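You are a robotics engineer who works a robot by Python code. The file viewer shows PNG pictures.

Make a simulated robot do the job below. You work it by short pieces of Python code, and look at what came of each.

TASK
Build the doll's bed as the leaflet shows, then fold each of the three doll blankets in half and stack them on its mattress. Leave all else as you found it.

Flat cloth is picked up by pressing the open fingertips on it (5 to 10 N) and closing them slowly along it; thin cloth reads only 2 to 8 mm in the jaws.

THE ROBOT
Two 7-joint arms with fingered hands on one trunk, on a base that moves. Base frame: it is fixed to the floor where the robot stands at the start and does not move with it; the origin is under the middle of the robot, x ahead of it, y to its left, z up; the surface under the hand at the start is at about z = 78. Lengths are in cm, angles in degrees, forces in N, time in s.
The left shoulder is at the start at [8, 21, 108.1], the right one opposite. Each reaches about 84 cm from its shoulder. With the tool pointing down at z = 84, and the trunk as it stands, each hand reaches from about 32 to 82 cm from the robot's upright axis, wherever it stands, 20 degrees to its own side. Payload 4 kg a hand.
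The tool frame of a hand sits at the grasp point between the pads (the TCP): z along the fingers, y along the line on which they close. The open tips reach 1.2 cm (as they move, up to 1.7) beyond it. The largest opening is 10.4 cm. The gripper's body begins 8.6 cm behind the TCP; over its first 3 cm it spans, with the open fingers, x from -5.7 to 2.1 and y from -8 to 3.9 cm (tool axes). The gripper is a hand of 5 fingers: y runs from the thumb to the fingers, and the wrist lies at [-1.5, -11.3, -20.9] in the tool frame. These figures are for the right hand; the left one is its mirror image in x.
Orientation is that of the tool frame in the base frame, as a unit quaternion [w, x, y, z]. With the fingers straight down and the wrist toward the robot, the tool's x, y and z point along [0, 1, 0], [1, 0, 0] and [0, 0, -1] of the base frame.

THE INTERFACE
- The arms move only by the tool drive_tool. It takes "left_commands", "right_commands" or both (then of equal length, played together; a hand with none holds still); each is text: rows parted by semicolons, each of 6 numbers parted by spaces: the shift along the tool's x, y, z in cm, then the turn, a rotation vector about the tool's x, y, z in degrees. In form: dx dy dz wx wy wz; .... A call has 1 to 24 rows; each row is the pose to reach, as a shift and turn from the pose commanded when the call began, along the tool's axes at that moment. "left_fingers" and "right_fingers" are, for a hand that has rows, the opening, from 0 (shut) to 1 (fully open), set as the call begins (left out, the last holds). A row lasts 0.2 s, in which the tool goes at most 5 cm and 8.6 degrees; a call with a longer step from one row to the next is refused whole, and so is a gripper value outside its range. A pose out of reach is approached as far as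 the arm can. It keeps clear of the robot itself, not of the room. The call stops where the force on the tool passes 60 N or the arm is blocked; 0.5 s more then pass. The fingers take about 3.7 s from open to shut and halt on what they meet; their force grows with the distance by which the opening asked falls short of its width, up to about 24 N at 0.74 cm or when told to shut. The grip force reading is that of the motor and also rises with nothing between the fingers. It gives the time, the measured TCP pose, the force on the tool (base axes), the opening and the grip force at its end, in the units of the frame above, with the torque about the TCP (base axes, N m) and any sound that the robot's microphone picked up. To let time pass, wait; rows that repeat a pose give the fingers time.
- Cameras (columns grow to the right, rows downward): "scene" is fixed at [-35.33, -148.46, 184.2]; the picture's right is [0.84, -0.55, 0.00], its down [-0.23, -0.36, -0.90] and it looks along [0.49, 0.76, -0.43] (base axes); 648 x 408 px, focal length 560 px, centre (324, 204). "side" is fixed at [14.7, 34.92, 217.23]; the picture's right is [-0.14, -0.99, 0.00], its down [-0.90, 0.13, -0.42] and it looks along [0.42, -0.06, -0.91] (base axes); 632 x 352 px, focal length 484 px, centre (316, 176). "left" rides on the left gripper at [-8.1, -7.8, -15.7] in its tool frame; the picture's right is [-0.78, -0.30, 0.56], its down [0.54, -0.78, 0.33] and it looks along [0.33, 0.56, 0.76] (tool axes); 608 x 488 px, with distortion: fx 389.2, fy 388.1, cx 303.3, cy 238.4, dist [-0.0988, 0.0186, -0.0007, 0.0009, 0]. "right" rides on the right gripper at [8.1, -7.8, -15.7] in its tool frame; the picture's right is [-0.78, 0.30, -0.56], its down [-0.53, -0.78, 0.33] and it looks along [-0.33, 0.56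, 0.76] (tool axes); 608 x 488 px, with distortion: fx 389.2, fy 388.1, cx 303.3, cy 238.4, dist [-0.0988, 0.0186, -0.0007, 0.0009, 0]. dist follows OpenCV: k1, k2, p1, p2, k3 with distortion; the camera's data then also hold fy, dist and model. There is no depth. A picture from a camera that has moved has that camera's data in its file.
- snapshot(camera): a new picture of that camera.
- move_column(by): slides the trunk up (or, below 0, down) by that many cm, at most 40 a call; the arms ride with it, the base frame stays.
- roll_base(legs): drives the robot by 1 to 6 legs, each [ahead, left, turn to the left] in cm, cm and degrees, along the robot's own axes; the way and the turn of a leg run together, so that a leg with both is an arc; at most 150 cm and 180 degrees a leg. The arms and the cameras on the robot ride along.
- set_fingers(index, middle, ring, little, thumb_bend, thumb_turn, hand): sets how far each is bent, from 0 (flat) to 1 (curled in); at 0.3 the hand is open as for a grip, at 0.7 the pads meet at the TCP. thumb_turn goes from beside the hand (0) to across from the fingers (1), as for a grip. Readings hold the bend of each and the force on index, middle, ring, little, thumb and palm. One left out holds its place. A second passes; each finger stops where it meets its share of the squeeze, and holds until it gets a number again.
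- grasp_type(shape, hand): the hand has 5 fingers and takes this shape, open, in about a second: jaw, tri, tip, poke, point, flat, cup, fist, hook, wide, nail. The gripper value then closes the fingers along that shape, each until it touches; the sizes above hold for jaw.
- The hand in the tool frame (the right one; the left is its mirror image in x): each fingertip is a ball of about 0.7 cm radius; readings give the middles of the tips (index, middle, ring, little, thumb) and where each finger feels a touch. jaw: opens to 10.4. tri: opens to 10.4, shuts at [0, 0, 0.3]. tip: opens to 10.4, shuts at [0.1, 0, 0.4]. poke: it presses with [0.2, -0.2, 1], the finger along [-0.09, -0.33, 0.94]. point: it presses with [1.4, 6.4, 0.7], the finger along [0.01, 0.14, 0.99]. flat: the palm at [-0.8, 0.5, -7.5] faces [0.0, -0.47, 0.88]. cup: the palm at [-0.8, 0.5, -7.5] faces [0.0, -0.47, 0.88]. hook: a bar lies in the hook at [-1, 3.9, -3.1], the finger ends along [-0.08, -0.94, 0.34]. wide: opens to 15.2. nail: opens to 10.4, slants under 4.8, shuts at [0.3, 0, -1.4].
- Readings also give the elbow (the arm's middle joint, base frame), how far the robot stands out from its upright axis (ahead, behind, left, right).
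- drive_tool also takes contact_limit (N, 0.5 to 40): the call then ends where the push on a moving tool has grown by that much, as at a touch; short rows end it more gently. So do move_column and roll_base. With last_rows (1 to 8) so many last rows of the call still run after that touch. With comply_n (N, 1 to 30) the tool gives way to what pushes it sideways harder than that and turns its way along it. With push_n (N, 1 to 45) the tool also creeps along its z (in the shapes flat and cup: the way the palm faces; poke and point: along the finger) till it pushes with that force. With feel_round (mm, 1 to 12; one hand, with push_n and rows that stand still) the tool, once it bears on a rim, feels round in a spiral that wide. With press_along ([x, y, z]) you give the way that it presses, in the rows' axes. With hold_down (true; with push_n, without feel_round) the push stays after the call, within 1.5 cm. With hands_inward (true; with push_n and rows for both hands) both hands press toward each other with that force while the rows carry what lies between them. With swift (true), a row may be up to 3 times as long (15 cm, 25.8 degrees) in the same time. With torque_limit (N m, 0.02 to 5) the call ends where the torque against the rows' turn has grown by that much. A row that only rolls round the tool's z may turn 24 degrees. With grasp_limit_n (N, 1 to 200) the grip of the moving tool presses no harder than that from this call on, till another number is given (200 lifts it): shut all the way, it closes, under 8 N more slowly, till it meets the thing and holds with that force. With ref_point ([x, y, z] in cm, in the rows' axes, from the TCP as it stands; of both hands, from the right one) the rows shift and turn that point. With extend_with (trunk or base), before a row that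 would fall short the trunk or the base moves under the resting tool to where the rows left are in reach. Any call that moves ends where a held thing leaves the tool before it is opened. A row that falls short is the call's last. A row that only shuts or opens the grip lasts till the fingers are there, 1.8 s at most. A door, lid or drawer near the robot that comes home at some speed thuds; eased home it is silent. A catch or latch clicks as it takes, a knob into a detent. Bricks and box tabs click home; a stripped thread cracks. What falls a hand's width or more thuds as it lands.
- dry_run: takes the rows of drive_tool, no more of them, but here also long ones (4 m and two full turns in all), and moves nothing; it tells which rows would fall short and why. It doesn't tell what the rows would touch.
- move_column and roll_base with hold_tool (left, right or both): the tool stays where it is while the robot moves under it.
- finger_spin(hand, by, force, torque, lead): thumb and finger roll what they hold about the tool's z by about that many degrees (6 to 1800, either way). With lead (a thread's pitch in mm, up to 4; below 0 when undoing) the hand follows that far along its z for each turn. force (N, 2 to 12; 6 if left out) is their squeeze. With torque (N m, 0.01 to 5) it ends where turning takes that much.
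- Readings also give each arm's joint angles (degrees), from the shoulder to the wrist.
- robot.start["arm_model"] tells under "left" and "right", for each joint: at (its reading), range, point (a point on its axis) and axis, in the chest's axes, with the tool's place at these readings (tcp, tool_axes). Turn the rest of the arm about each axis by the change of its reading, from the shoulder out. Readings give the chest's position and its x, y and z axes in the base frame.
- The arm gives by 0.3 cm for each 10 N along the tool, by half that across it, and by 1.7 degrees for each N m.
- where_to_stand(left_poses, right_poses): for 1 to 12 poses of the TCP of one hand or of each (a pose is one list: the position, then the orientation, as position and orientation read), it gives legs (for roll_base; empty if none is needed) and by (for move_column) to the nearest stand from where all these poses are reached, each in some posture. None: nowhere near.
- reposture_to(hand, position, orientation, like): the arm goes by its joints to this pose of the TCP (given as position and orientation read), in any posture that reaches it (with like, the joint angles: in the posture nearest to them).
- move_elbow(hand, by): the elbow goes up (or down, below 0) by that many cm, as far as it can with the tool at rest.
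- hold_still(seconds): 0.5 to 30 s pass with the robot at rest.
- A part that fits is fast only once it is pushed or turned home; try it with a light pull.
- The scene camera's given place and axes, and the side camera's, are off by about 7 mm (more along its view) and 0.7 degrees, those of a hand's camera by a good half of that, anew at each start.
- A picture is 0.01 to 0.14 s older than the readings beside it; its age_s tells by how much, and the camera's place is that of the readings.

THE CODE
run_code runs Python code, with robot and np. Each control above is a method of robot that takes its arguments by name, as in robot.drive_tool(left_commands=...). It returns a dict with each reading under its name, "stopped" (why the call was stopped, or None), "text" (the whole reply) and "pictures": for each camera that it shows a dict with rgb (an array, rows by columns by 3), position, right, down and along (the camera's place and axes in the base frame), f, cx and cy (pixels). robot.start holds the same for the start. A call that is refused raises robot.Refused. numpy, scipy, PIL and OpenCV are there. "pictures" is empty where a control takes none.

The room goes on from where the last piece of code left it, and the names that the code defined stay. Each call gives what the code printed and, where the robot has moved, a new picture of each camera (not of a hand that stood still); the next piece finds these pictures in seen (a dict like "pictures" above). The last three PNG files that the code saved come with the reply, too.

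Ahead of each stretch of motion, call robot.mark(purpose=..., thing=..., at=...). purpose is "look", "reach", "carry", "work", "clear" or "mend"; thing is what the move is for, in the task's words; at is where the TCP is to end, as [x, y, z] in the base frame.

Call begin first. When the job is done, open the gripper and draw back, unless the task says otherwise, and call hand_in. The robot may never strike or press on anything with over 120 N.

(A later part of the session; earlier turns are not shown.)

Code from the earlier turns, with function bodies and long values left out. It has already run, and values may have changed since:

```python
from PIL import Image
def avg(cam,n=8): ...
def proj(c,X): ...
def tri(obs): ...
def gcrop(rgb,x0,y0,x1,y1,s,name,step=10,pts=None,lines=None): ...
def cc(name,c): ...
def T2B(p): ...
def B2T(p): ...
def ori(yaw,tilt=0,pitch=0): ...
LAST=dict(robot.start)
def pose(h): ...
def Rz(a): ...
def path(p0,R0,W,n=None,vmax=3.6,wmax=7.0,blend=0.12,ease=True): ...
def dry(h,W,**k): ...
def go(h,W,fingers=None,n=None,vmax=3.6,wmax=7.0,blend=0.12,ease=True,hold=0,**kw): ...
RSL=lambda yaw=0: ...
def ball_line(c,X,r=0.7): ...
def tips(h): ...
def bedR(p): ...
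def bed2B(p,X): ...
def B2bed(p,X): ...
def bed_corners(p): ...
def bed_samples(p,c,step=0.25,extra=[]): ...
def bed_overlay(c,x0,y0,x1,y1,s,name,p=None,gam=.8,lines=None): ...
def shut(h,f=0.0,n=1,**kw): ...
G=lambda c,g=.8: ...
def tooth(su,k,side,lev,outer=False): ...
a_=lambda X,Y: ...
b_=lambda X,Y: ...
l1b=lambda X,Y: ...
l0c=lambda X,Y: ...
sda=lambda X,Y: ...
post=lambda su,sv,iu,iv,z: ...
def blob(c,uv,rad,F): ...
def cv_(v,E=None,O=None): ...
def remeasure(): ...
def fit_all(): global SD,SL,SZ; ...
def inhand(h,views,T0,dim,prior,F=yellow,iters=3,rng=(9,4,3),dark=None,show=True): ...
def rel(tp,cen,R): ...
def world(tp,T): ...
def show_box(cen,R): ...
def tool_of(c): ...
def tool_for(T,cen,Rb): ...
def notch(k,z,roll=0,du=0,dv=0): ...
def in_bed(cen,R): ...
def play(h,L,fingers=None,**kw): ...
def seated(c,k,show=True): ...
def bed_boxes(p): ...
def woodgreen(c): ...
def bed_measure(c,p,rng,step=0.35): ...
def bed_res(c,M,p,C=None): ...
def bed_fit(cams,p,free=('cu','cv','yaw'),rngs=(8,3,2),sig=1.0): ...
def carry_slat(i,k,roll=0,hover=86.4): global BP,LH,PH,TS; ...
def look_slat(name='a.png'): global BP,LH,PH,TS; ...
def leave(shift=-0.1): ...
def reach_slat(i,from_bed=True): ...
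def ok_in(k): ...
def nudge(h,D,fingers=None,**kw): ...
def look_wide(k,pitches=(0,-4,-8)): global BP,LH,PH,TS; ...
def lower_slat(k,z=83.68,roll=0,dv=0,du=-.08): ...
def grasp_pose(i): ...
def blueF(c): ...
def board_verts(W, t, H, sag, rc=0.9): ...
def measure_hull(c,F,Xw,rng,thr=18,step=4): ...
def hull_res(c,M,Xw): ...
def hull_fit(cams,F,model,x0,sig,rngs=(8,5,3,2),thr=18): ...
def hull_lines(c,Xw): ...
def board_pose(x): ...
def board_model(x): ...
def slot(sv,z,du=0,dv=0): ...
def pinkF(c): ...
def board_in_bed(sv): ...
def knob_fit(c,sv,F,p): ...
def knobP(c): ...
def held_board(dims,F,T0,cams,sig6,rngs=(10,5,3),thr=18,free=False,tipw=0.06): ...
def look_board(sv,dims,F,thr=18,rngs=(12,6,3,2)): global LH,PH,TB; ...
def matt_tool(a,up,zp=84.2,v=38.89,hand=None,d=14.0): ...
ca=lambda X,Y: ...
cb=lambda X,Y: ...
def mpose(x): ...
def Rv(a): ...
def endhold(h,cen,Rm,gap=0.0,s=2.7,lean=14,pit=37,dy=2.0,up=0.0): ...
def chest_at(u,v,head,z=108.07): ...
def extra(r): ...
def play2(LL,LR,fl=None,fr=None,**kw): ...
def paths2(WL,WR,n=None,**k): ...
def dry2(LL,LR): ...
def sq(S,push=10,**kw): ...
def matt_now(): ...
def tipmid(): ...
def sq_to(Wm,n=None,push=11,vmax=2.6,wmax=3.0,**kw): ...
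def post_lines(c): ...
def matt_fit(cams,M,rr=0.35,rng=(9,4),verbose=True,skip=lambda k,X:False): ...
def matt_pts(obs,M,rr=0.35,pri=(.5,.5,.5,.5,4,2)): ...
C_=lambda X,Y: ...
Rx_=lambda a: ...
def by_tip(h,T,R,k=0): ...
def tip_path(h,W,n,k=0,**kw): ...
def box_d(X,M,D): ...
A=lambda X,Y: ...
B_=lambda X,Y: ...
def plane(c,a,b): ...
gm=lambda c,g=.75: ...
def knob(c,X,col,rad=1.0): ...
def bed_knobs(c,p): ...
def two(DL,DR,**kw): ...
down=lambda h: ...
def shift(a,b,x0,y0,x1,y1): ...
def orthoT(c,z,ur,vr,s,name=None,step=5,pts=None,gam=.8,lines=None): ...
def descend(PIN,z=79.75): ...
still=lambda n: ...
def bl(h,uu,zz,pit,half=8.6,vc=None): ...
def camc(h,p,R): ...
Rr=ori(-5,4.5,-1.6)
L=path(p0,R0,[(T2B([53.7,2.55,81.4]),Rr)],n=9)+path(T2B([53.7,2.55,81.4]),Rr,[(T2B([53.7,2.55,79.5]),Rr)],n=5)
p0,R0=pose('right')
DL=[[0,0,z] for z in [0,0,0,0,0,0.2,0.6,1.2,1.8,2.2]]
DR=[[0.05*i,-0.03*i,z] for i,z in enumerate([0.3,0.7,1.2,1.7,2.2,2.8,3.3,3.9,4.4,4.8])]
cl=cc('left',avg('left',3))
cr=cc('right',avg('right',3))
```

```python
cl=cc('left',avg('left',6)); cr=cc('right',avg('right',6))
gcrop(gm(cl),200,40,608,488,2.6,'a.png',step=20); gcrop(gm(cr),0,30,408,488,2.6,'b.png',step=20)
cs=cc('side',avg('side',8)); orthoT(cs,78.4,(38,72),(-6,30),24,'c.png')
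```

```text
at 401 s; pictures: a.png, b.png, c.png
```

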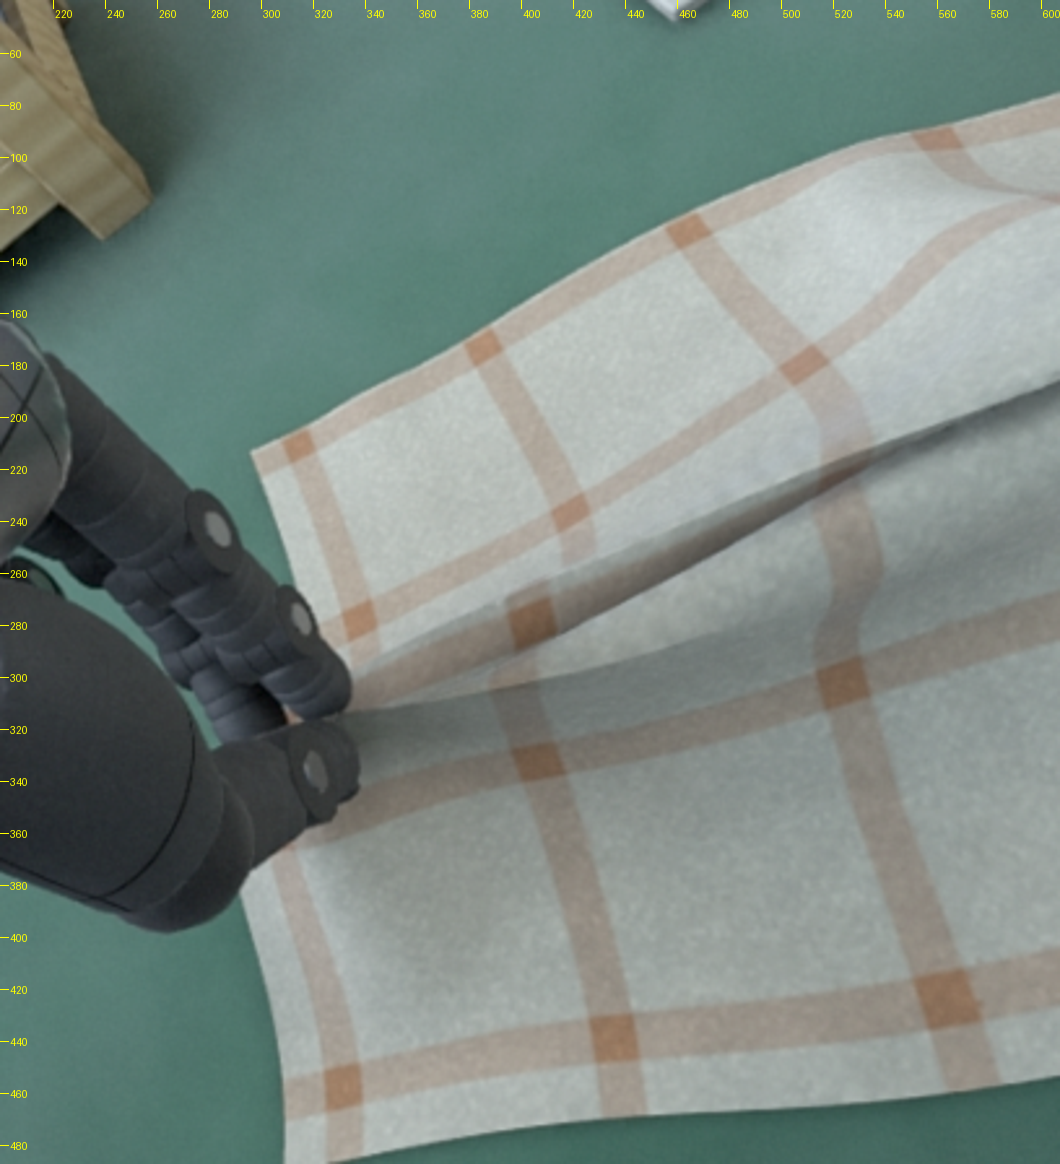

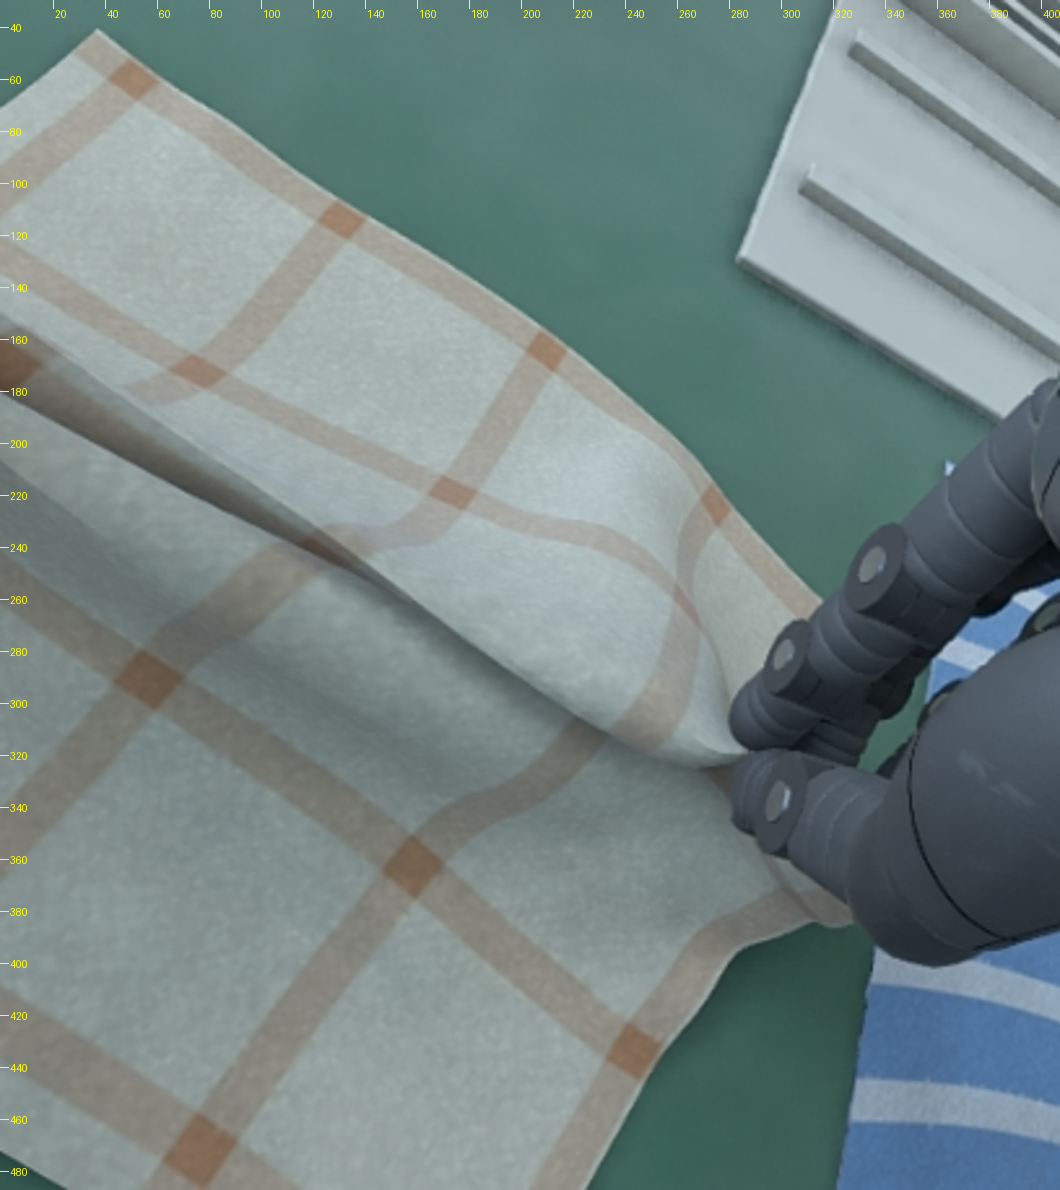

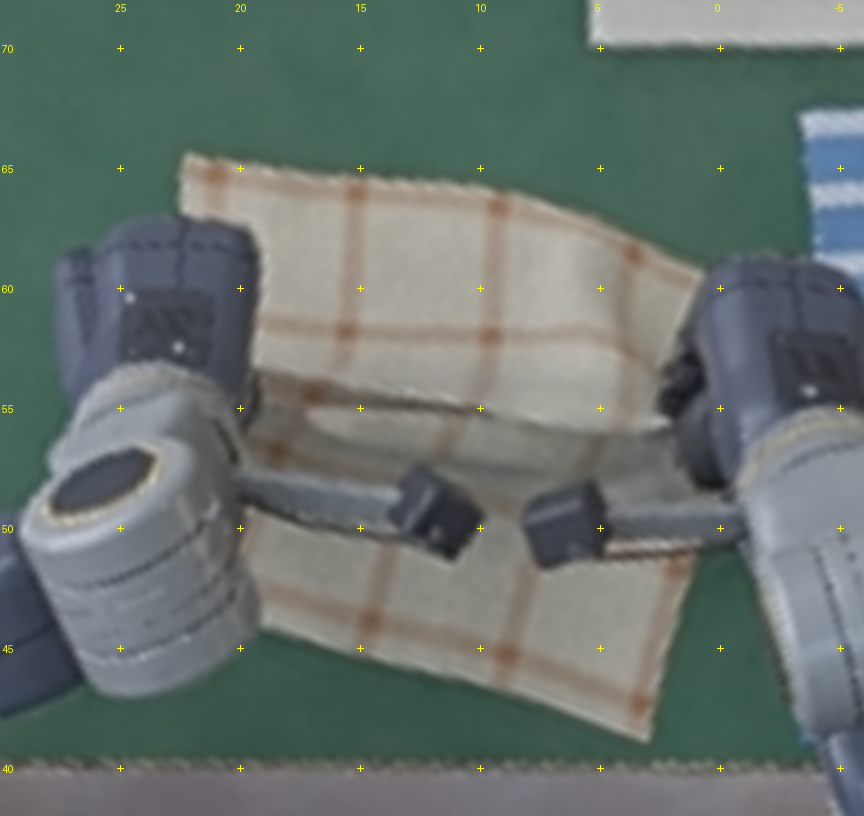

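```python
Lp={(25,1):(314.6,210),(25,2):(385.8,172.7),(25,3):(464.2,128.5),(25,4):(560,93.8),(19,1):(337.3,278.5),(19,2):(419.2,236.9),(19,3):(509.2,180.4),(13,2):(404.2,278.5),(7,2):(406.9,333.1),(7,3):(523.8,302.7),(1,1):(331.9,458.1),(1,2):(436.5,439.2),(1,3):(564.6,423.8),(13,3):(522,222)}
Rp={(25,1):(50.4,60),(25,2):(131.2,114.6),(25,3):(209.6,164.6),(25,4):(274.6,224.6),(19,2):(75.4,172.7),(19,3):(173.5,219.6),(19,4):(263.8,262.7),(13,2):(3,170),(7,3):(57.3,291.5),(7,4):(158.8,363.1),(7,5):(243.5,433.8),(1,4):(77.3,472.3),(13,3):(122,240)}
Sp={(25,1):(64.7,21.0),(25,2):(64.0,15.2),(25,3):(63.4,9.2),(25,4):(61.3,3.6),(19,2):(58.2,15.6),(19,3):(58.0,9.6),(13,2):(55.6,16.9),(7,2):(53.2,18.5),(1,3):(46.1,14.5),(1,4):(44.7,8.8),(1,5):(42.7,3.4),(7,5):(48.4,1.8),(19,4):(57.2,3.8)}
P={}
for k in sorted(set(Lp)|set(Rp)):
    obs=[]
    if k in Lp: obs.append((cl,np.array(Lp[k])-.5))
    if k in Rp: obs.append((cr,np.array(Rp[k])-.5))
    if k in Sp and len(obs)<2: obs.append((cs,proj(cs,T2B([*Sp[k],78.4]))[0]))
    if len(obs)>1:
        X,e=tri(obs); P[k]=B2T(X); print(k,B2T(X),e,len(obs))
for h in ['left','right']: print(h,[B2T(t) for t in tips(h)[[0,1,4]]])
```

```text
(1, 3) [46.13 14.48 78.22] [0.0, 0.0] 2
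(1, 4) [44.77  8.71 77.93] [0.01, 0.01] 2
(7, 2) [52.77 18.67 80.32] [0.0, 0.0] 2
(7, 3) [51.59 12.97 79.32] [0.04, 0.04] 2
(7, 5) [48.35  1.88 78.88] [0.04, 0.04] 2
(13, 2) [54.91 17.25 81.71] [0.04, 0.04] 2
(13, 3) [53.93 11.29 82.52] [0.04, 0.04] 2
(19, 2) [58.19 15.54 78.57] [0.03, 0.03] 2
(19, 3) [57.79  9.63 79.36] [0.04, 0.04] 2
(19, 4) [56.26  4.56 82.19] [0.03, 0.03] 2
(25, 1) [64.77 20.85 78.4 ] [0.0, 0.0] 2
(25, 2) [64.22 15.06 78.06] [0.03, 0.03] 2
(25, 3) [63.65  9.12 78.04] [0.04, 0.04] 2
(25, 4) [61.8   3.35 77.9 ] [0.02, 0.02] 2
left [array([55.1 , 21.08, 83.84]), array([55.13, 22.59, 83.87]), array([53.69, 21.67, 83.84])]
right [array([54.  ,  3.  , 83.48]), array([53.76,  1.62, 83.43]), array([52.69,  2.32, 83.48])]
at 401 s; pictures: none, as the robot has not moved
```

```python
robot.mark(purpose='mend',thing='plaid doll blanket (set down, spread flat)',at=list(map(float,T2B([56.6,21.5,81.0]))))
(pl,Rl),(pr,Rr)=pose('left'),pose('right')
LL,LR=paths2([(T2B([56.8,21.5,81.0]),Rl)],[(T2B([52.9,2.4,81.0]),Rr)],n=7)
r=play2(LL,LR)
r=play2(*still(1),0.16,0.16)
D=[[0,0,z] for z in [0.4,1.1,1.9,2.5,2.8]]
r=two(D,D)
cl=cc('left',avg('left',4)); cr=cc('right',avg('right',4))
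orthoT(cr,78.4,(40,70),(-4,24),32,'a.png',step=2); orthoT(cl,78.4,(40,70),(2,30),32,'b.png',step=2)
cs=cc('side',avg('side',6)); orthoT(cs,78.4,(38,72),(-6,30),24,'c.png')
```

```text
left T [56.74 21.53 80.98] y [0.999, -0.041, 0.026] z [0.023, -0.073, -0.997] F [ 1.1 -1.7 -0.3] open 0.17 grip 24.2 ff [0.0, 0.1, 0.0, 0.0, 0.1, 0.0] q [-8.1, 45.2, -58.7, 84.8, 5.3, -88.3, 65.3] stopped None t 402.9
right T [52.9   2.42 81.01] y [0.996, -0.087, 0.032] z [0.039, 0.075, -0.996] F [-0.1  0.9  1. ] open 0.0 grip 23.8 ff [0.1, 0.0, 0.0, 0.1, 0.0, 0.0] q [91.2, 43.9, -90.9, 115.2, 35.3, -69.7, 24.1] stopped None t 402.9
    ['stops so far: 1, the hardest at 60 N']
left T [56.74 21.52 80.98] y [0.999, -0.041, 0.026] z [0.023, -0.073, -0.997] F [ 1.3 -1.4 -0.4] open 1.62 grip 0.0 ff [0.0, 0.0, 0.0, 0.0, 0.1, 0.0] q [-8.1, 45.2, -58.7, 84.8, 5.3, -88.3, 65.4] stopped None t 404.1
right T [52.9   2.4  81.02] y [0.996, -0.087, 0.032] z [0.039, 0.075, -0.996] F [-0.2  0.7  1. ] open 1.74 grip 0.1 ff [0.1, 0.0, 0.0, 0.0, 0.1, 0.0] q [91.2, 43.9, -90.9, 115.2, 35.4, -69.7, 24.1] stopped None t 404.1
    ['stops so far: 1, the hardest at 60 N']
left T [56.77 21.5  83.76] y [0.999, -0.041, 0.026] z [0.023, -0.073, -0.997] F [ 0.  -1.1  0.4] open 1.62 grip 0.1 ff [0.1, 0.0, 0.1, 0.1, 0.0, 0.0] q [-9.0, 47.9, -56.6, 86.5, 7.1, -92.2, 64.2] stopped None t 405.5
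right T [52.92  2.35 83.8 ] y [0.996, -0.087, 0.032] z [0.039, 0.075, -0.996] F [-0.1  1.6 -0.9] open 1.77 grip 0.0 ff [0.1, 0.0, 0.0, 0.1, 0.0, 0.0] q [88.0, 46.8, -85.5, 117.3, 38.8, -74.2, 25.7] stopped None t 405.5
    ['stops so far: 1, the hardest at 60 N']
at 406 s; pictures: scene, right, left, side, a.png, b.png, c.png
```

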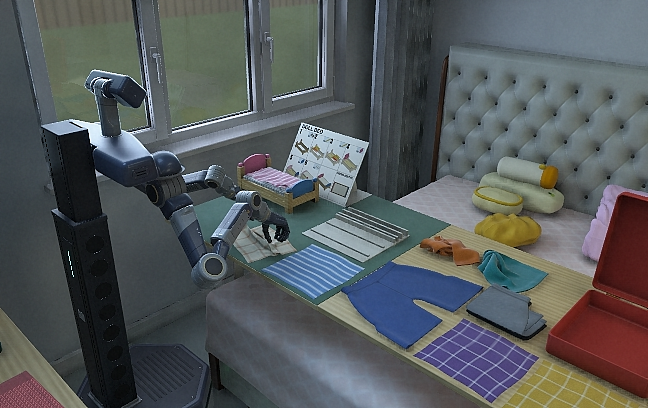

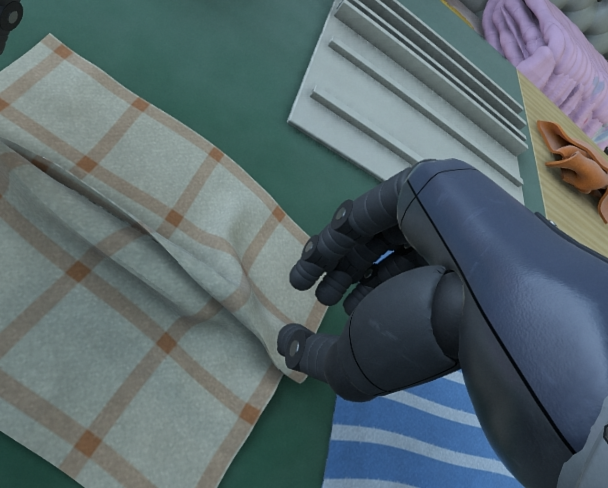

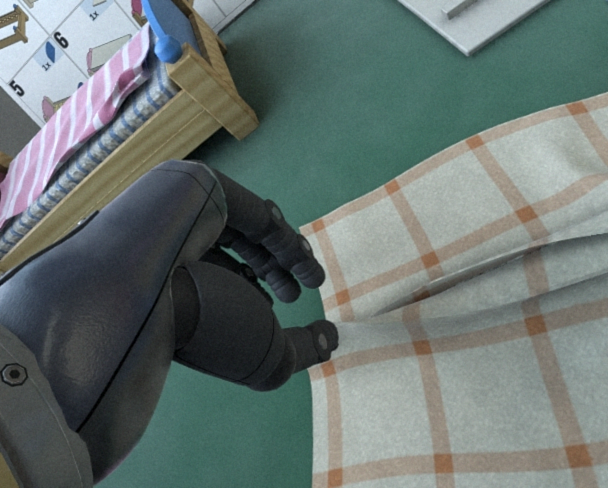

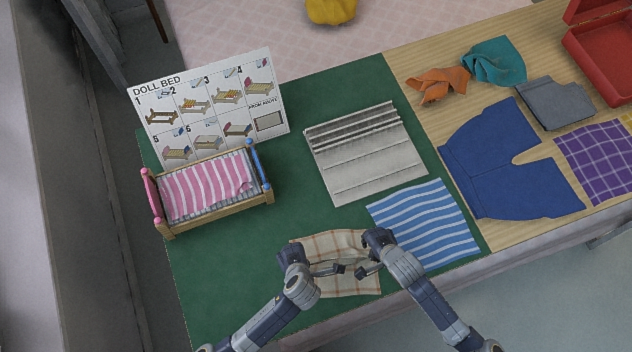

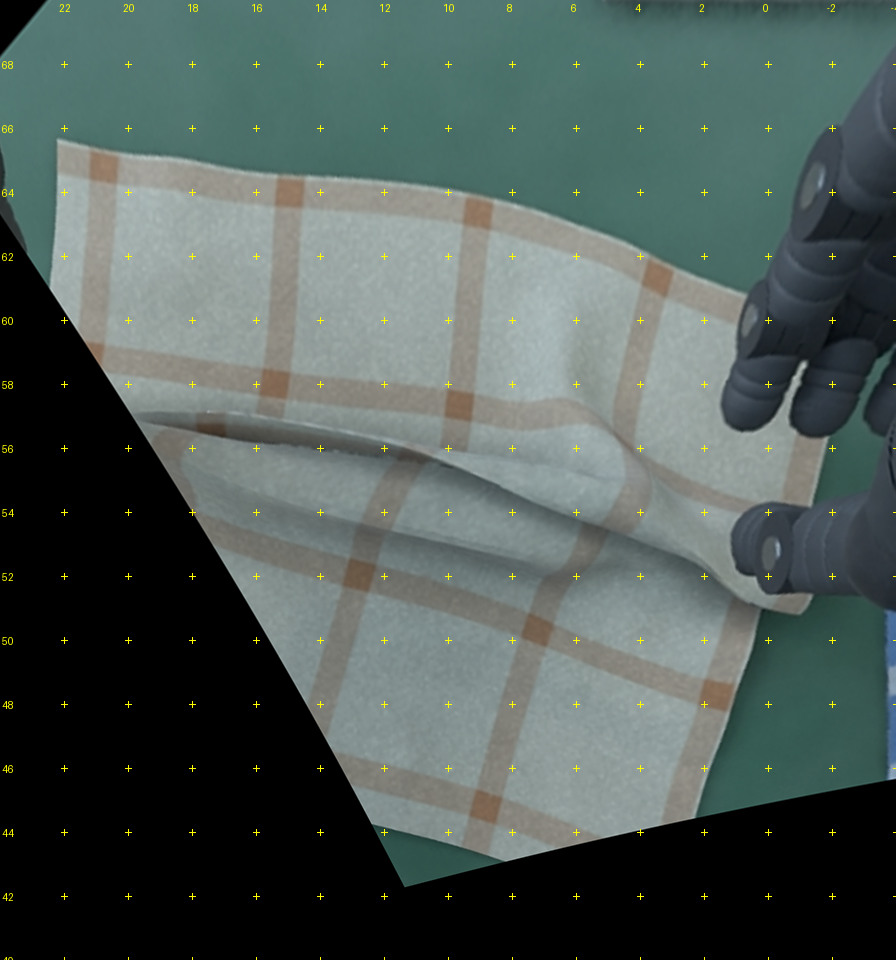

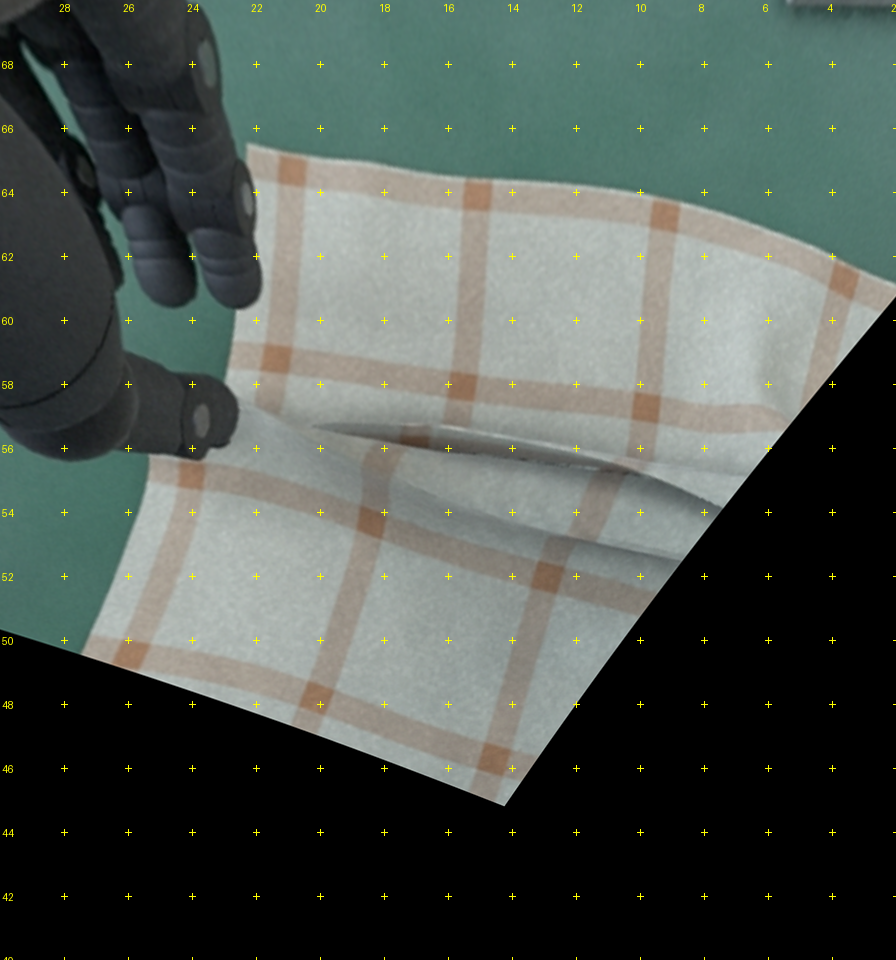

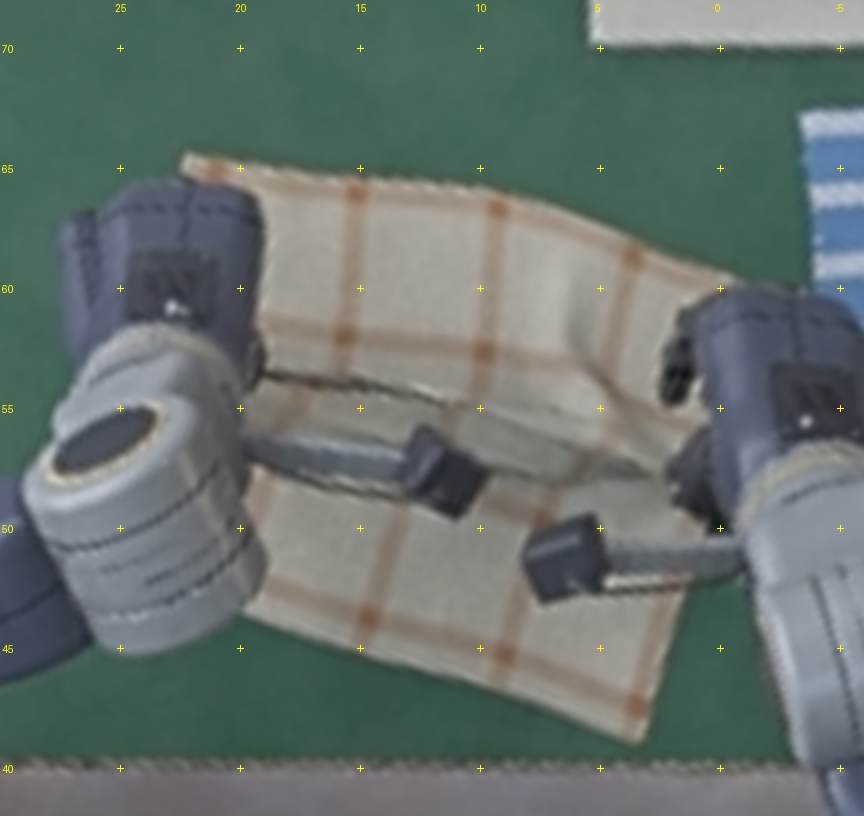

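```python
Rl=ori(-2,-3,-1.0); Rr=ori(-3,3,-1.0)
WL=[(T2B([52.2,22.4,82.6]),Rl),(T2B([51.6,22.6,79.4]),Rl)]
WR=[(T2B([56.8,1.9,82.6]),Rr),(T2B([57.3,1.8,79.4]),Rr)]
LL,LR=paths2(WL,WR,n=8)
LL2=path(*LL[-1],[(T2B([44.9,21.2,79.2]),Rl)],n=10); LR2=path(*LR[-1],[(T2B([64.2,3.3,79.2]),Rr)],n=10)
print([round(float(np.linalg.norm(camc('left',*a)-camc('right',*b))),1) for a,b in zip(LL+LL2,LR+LR2)])
r=dry2(LL+LL2,LR+LR2)
```

```text
[5.5, 5.3, 6.0, 7.2, 8.1, 8.5, 8.7, 8.8, 9.2, 10.1, 11.4, 12.8, 14.3, 15.8, 17.4, 18.8, 19.8, 20.2]
every row is in reach
left fingertips at the last pose, as now bent (base frame): [[40.6, 30.4, 78.8], [40.4, 32.1, 78.7], [40.0, 33.8, 79.0], [39.9, 35.3, 80.2], [37.4, 30.4, 78.8]]
right fingertips at the last pose, as now bent (base frame): [[63.2, 18.5, 78.8], [63.6, 16.8, 78.7], [63.9, 15.2, 79.0], [64.2, 13.6, 80.1], [60.1, 17.3, 78.8]]
at 406 s; pictures: scene, side
```

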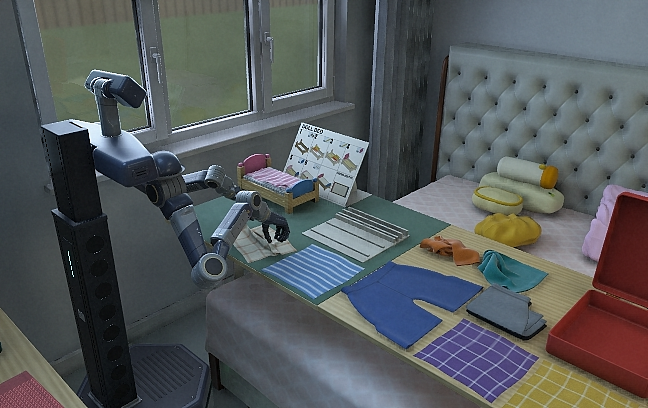

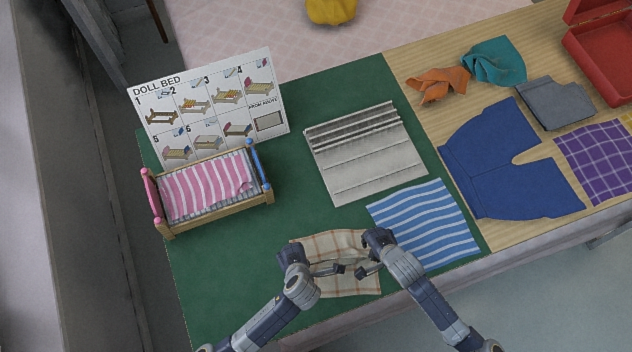

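```python
WL=[(T2B([52.4,22.8,82.8]),Rl),(T2B([51.6,22.6,79.4]),Rl)]
WR=[(T2B([56.6,1.6,82.8]),Rr),(T2B([57.3,1.8,79.4]),Rr)]
LL,LR=paths2(WL,WR,n=9)
r=play2(LL,LR)
(pl,Rl_),(pr,Rr_)=pose('left'),pose('right')
tt=[0,0,0,0,.04,.12,.23,.35,.47,.59,.71,.82,.91,.97,1]
r=play2([(pl+T2B([-6.7,-1.4,0])*t,Rl_) for t in tt],[(pr+T2B([6.9,1.5,0])*t,Rr_) for t in tt],push_n=5.5)
cl=cc('left',avg('left',3)); cr=cc('right',avg('right',3))
orthoT(cr,78.3,(44,72),(-4,28),30,'a.png',step=2); orthoT(cl,78.3,(38,70),(-2,30),30,'b.png',step=2)
cs=cc('side',avg('side',6)); orthoT(cs,78.3,(36,72),(-6,30),24,'c.png')
```

```text
left T [51.6  22.59 79.42] y [0.999, -0.031, 0.02] z [0.018, -0.057, -0.998] F [ 1.5 -1.7  0.8] open 1.62 grip 0.0 ff [0.1, 0.0, 0.1, 0.0, 0.0, 0.1] q [-6.2, 38.6, -63.4, 93.2, 0.1, -93.3, 68.8] stopped None t 407.8
right T [57.25  1.84 79.38] y [0.998, -0.058, 0.013] z [0.016, 0.055, -0.998] F [-0.   0.8  0.6] open 1.77 grip 0.0 ff [0.0, 0.0, 0.0, 0.0, 0.0, 0.0] q [80.0, 46.4, -85.8, 104.6, 36.4, -66.7, 23.3] stopped None t 407.8
    ['stops so far: 1, the hardest at 60 N']
left T [45.09 21.25 79.19] y [0.999, -0.032, 0.03] z [0.028, -0.059, -0.998] F [ 4.9 -0.7  6.8] open 1.42 grip 0.6 ff [0.1, 0.0, 0.1, 0.1, 0.1, 0.0] q [-11.8, 33.9, -66.0, 98.9, -5.9, -100.2, 74.9] stopped None t 411.3
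right T [64.15  3.37 79.21] y [0.998, -0.058, 0.016] z [0.019, 0.054, -0.998] F [-1.3  1.8  4.2] open 1.74 grip 0.1 ff [0.0, 0.1, 0.0, 0.1, 0.0, 0.0] q [62.9, 50.5, -77.6, 90.7, 36.9, -64.0, 26.1] stopped None t 411.3
    ['stops so far: 1, the hardest at 60 N']
at 412 s; pictures: scene, right, left, side, a.png, b.png, c.png
```

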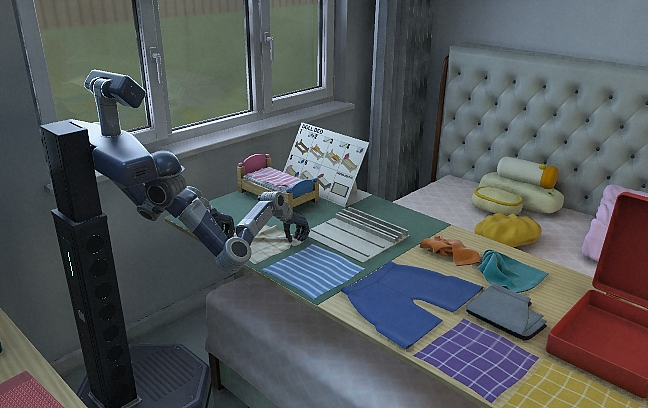

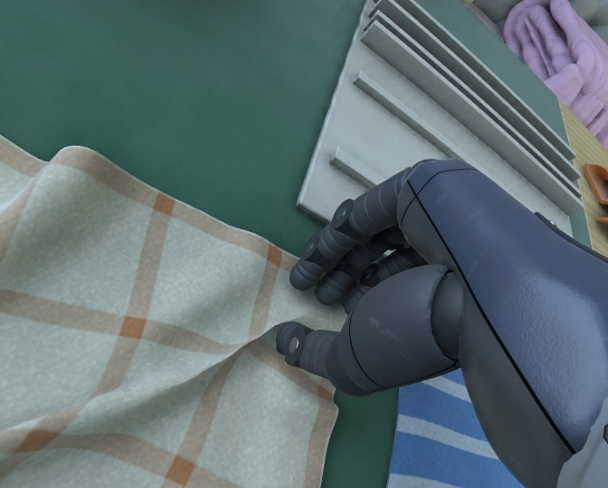

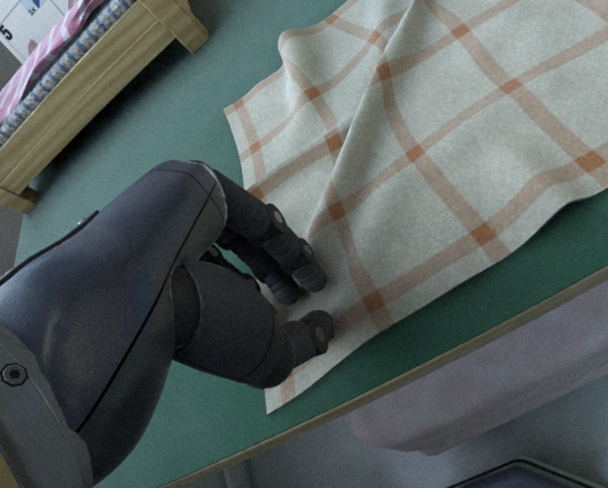

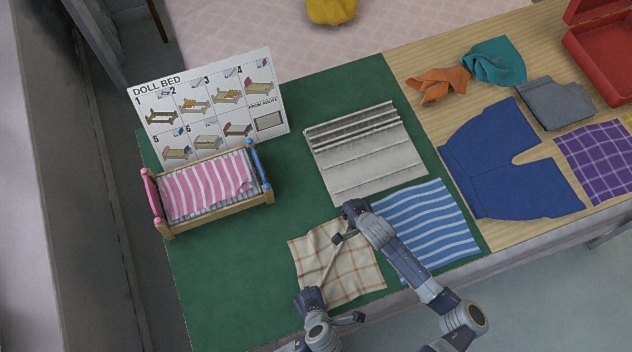

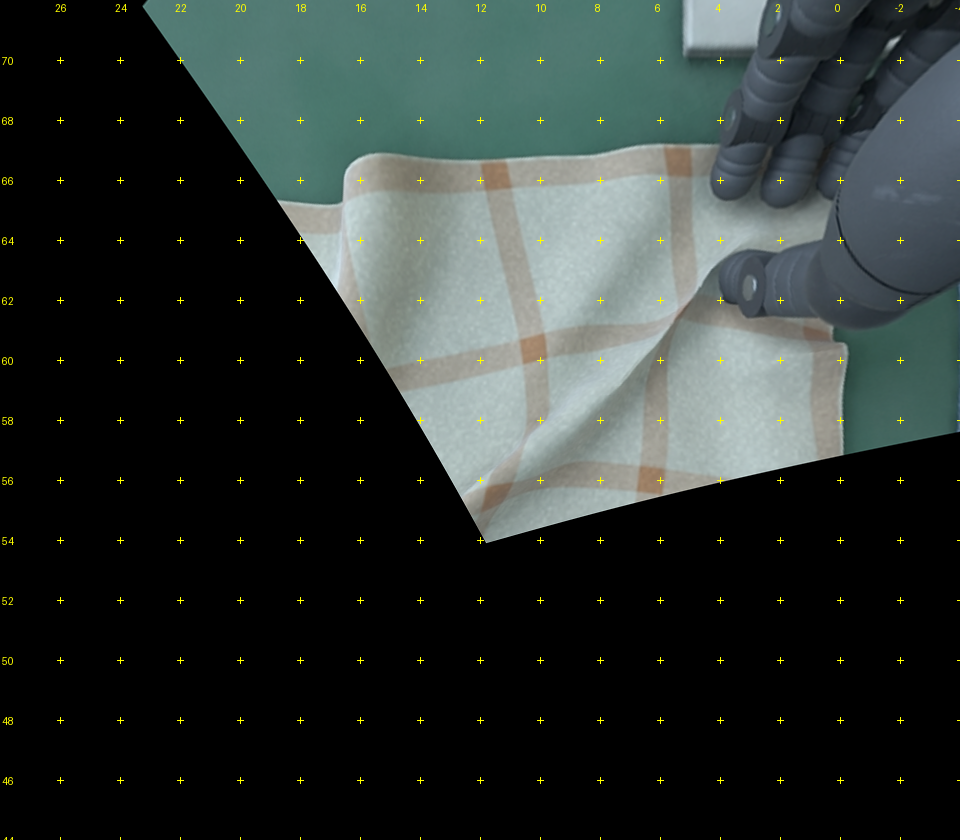

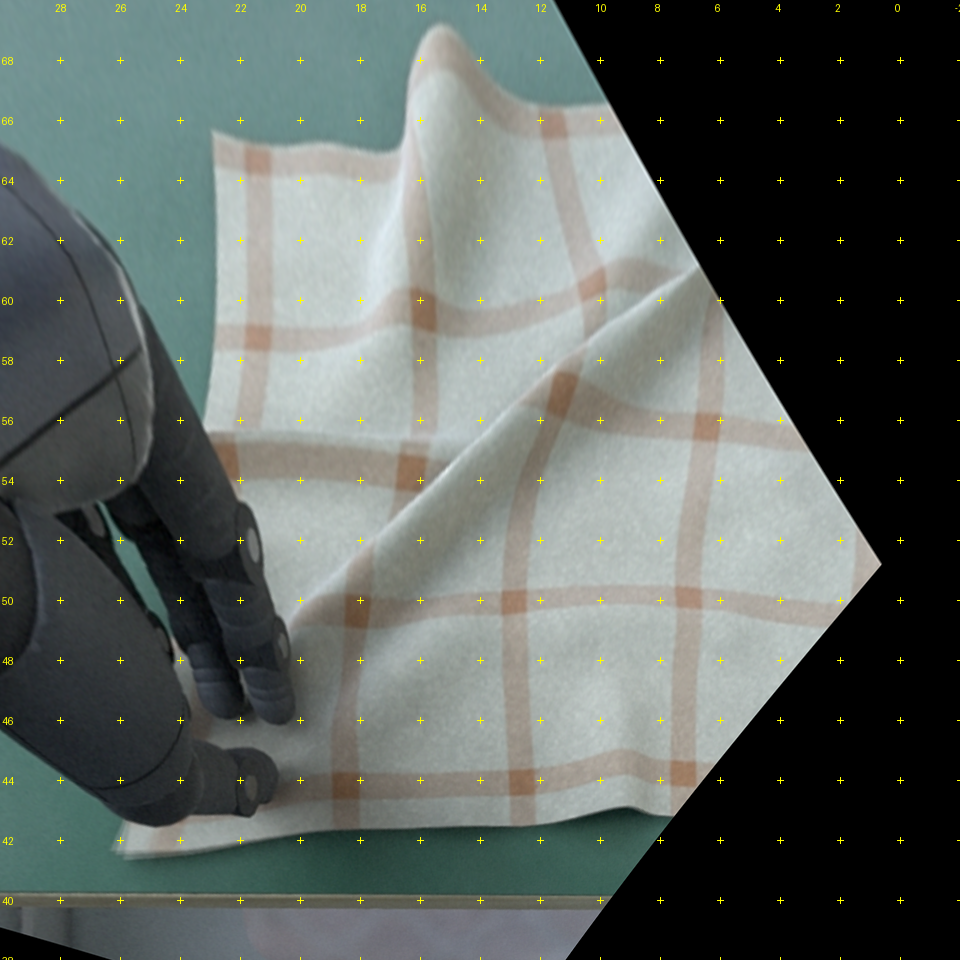

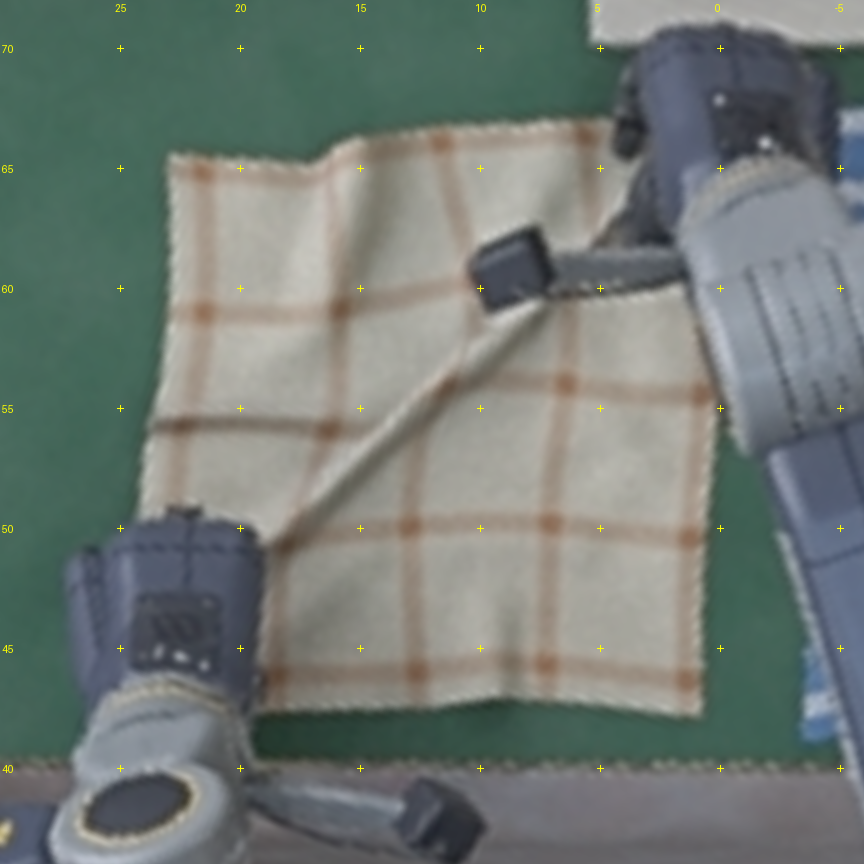

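```python
Rl=ori(-2,-3,-1.0); Rr=ori(-2,4,-1.6)
WL=[(T2B([45.3,21.4,81.5]),Rl),(T2B([50,23.5,83.6]),Rl),(T2B([58,23.0,83.6]),Rl),(T2B([61.8,19.6,82.0]),Rl)]
WR=[(T2B([64.0,3.2,81.5]),Rr),(T2B([61,2.2,82.6]),Rr),(T2B([56,2.4,82.4]),Rr),(T2B([55.05,3.2,81.8]),Rr)]
LL,LR=paths2(WL,WR,n=13)
print([round(float(np.linalg.norm(camc('left',*a)-camc('right',*b))),1) for a,b in zip(LL,LR)])
r=play2(LL,LR)
cl=cc('left',avg('left',4)); cr=cc('right',avg('right',4))
orthoT(cr,78.3,(42,70),(-4,26),32,'a.png',step=2); orthoT(cl,78.3,(44,72),(-2,28),32,'b.png',step=2)
cs=cc('side',avg('side',6)); orthoT(cs,78.3,(36,72),(-6,30),24,'c.png')
```

```text
[20.0, 19.4, 17.8, 15.8, 13.7, 11.4, 9.1, 7.3, 6.3, 5.7, 5.9, 6.4, 6.8]
left T [61.64 19.47 81.44] y [0.999, -0.037, 0.007] z [0.005, -0.046, -0.999] F [ 1.2 -2.8  0.5] open 1.28 grip 0.1 ff [0.0, 0.0, 0.1, 0.0, 0.0, 0.1] q [-14.7, 52.2, -52.6, 69.9, 8.4, -83.5, 61.5] stopped None t 414.8
right T [55.1   3.19 81.66] y [0.999, -0.036, 0.025] z [0.028, 0.069, -0.997] F [0.4 1.  0.3] open 1.77 grip 0.0 ff [0.0, 0.0, 0.1, 0.1, 0.0, 0.0] q [83.2, 44.6, -85.1, 111.5, 37.1, -71.2, 22.3] stopped None t 414.8
    ['stops so far: 1, the hardest at 60 N']
at 415 s; pictures: scene, right, left, side, a.png, b.png, c.png
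```

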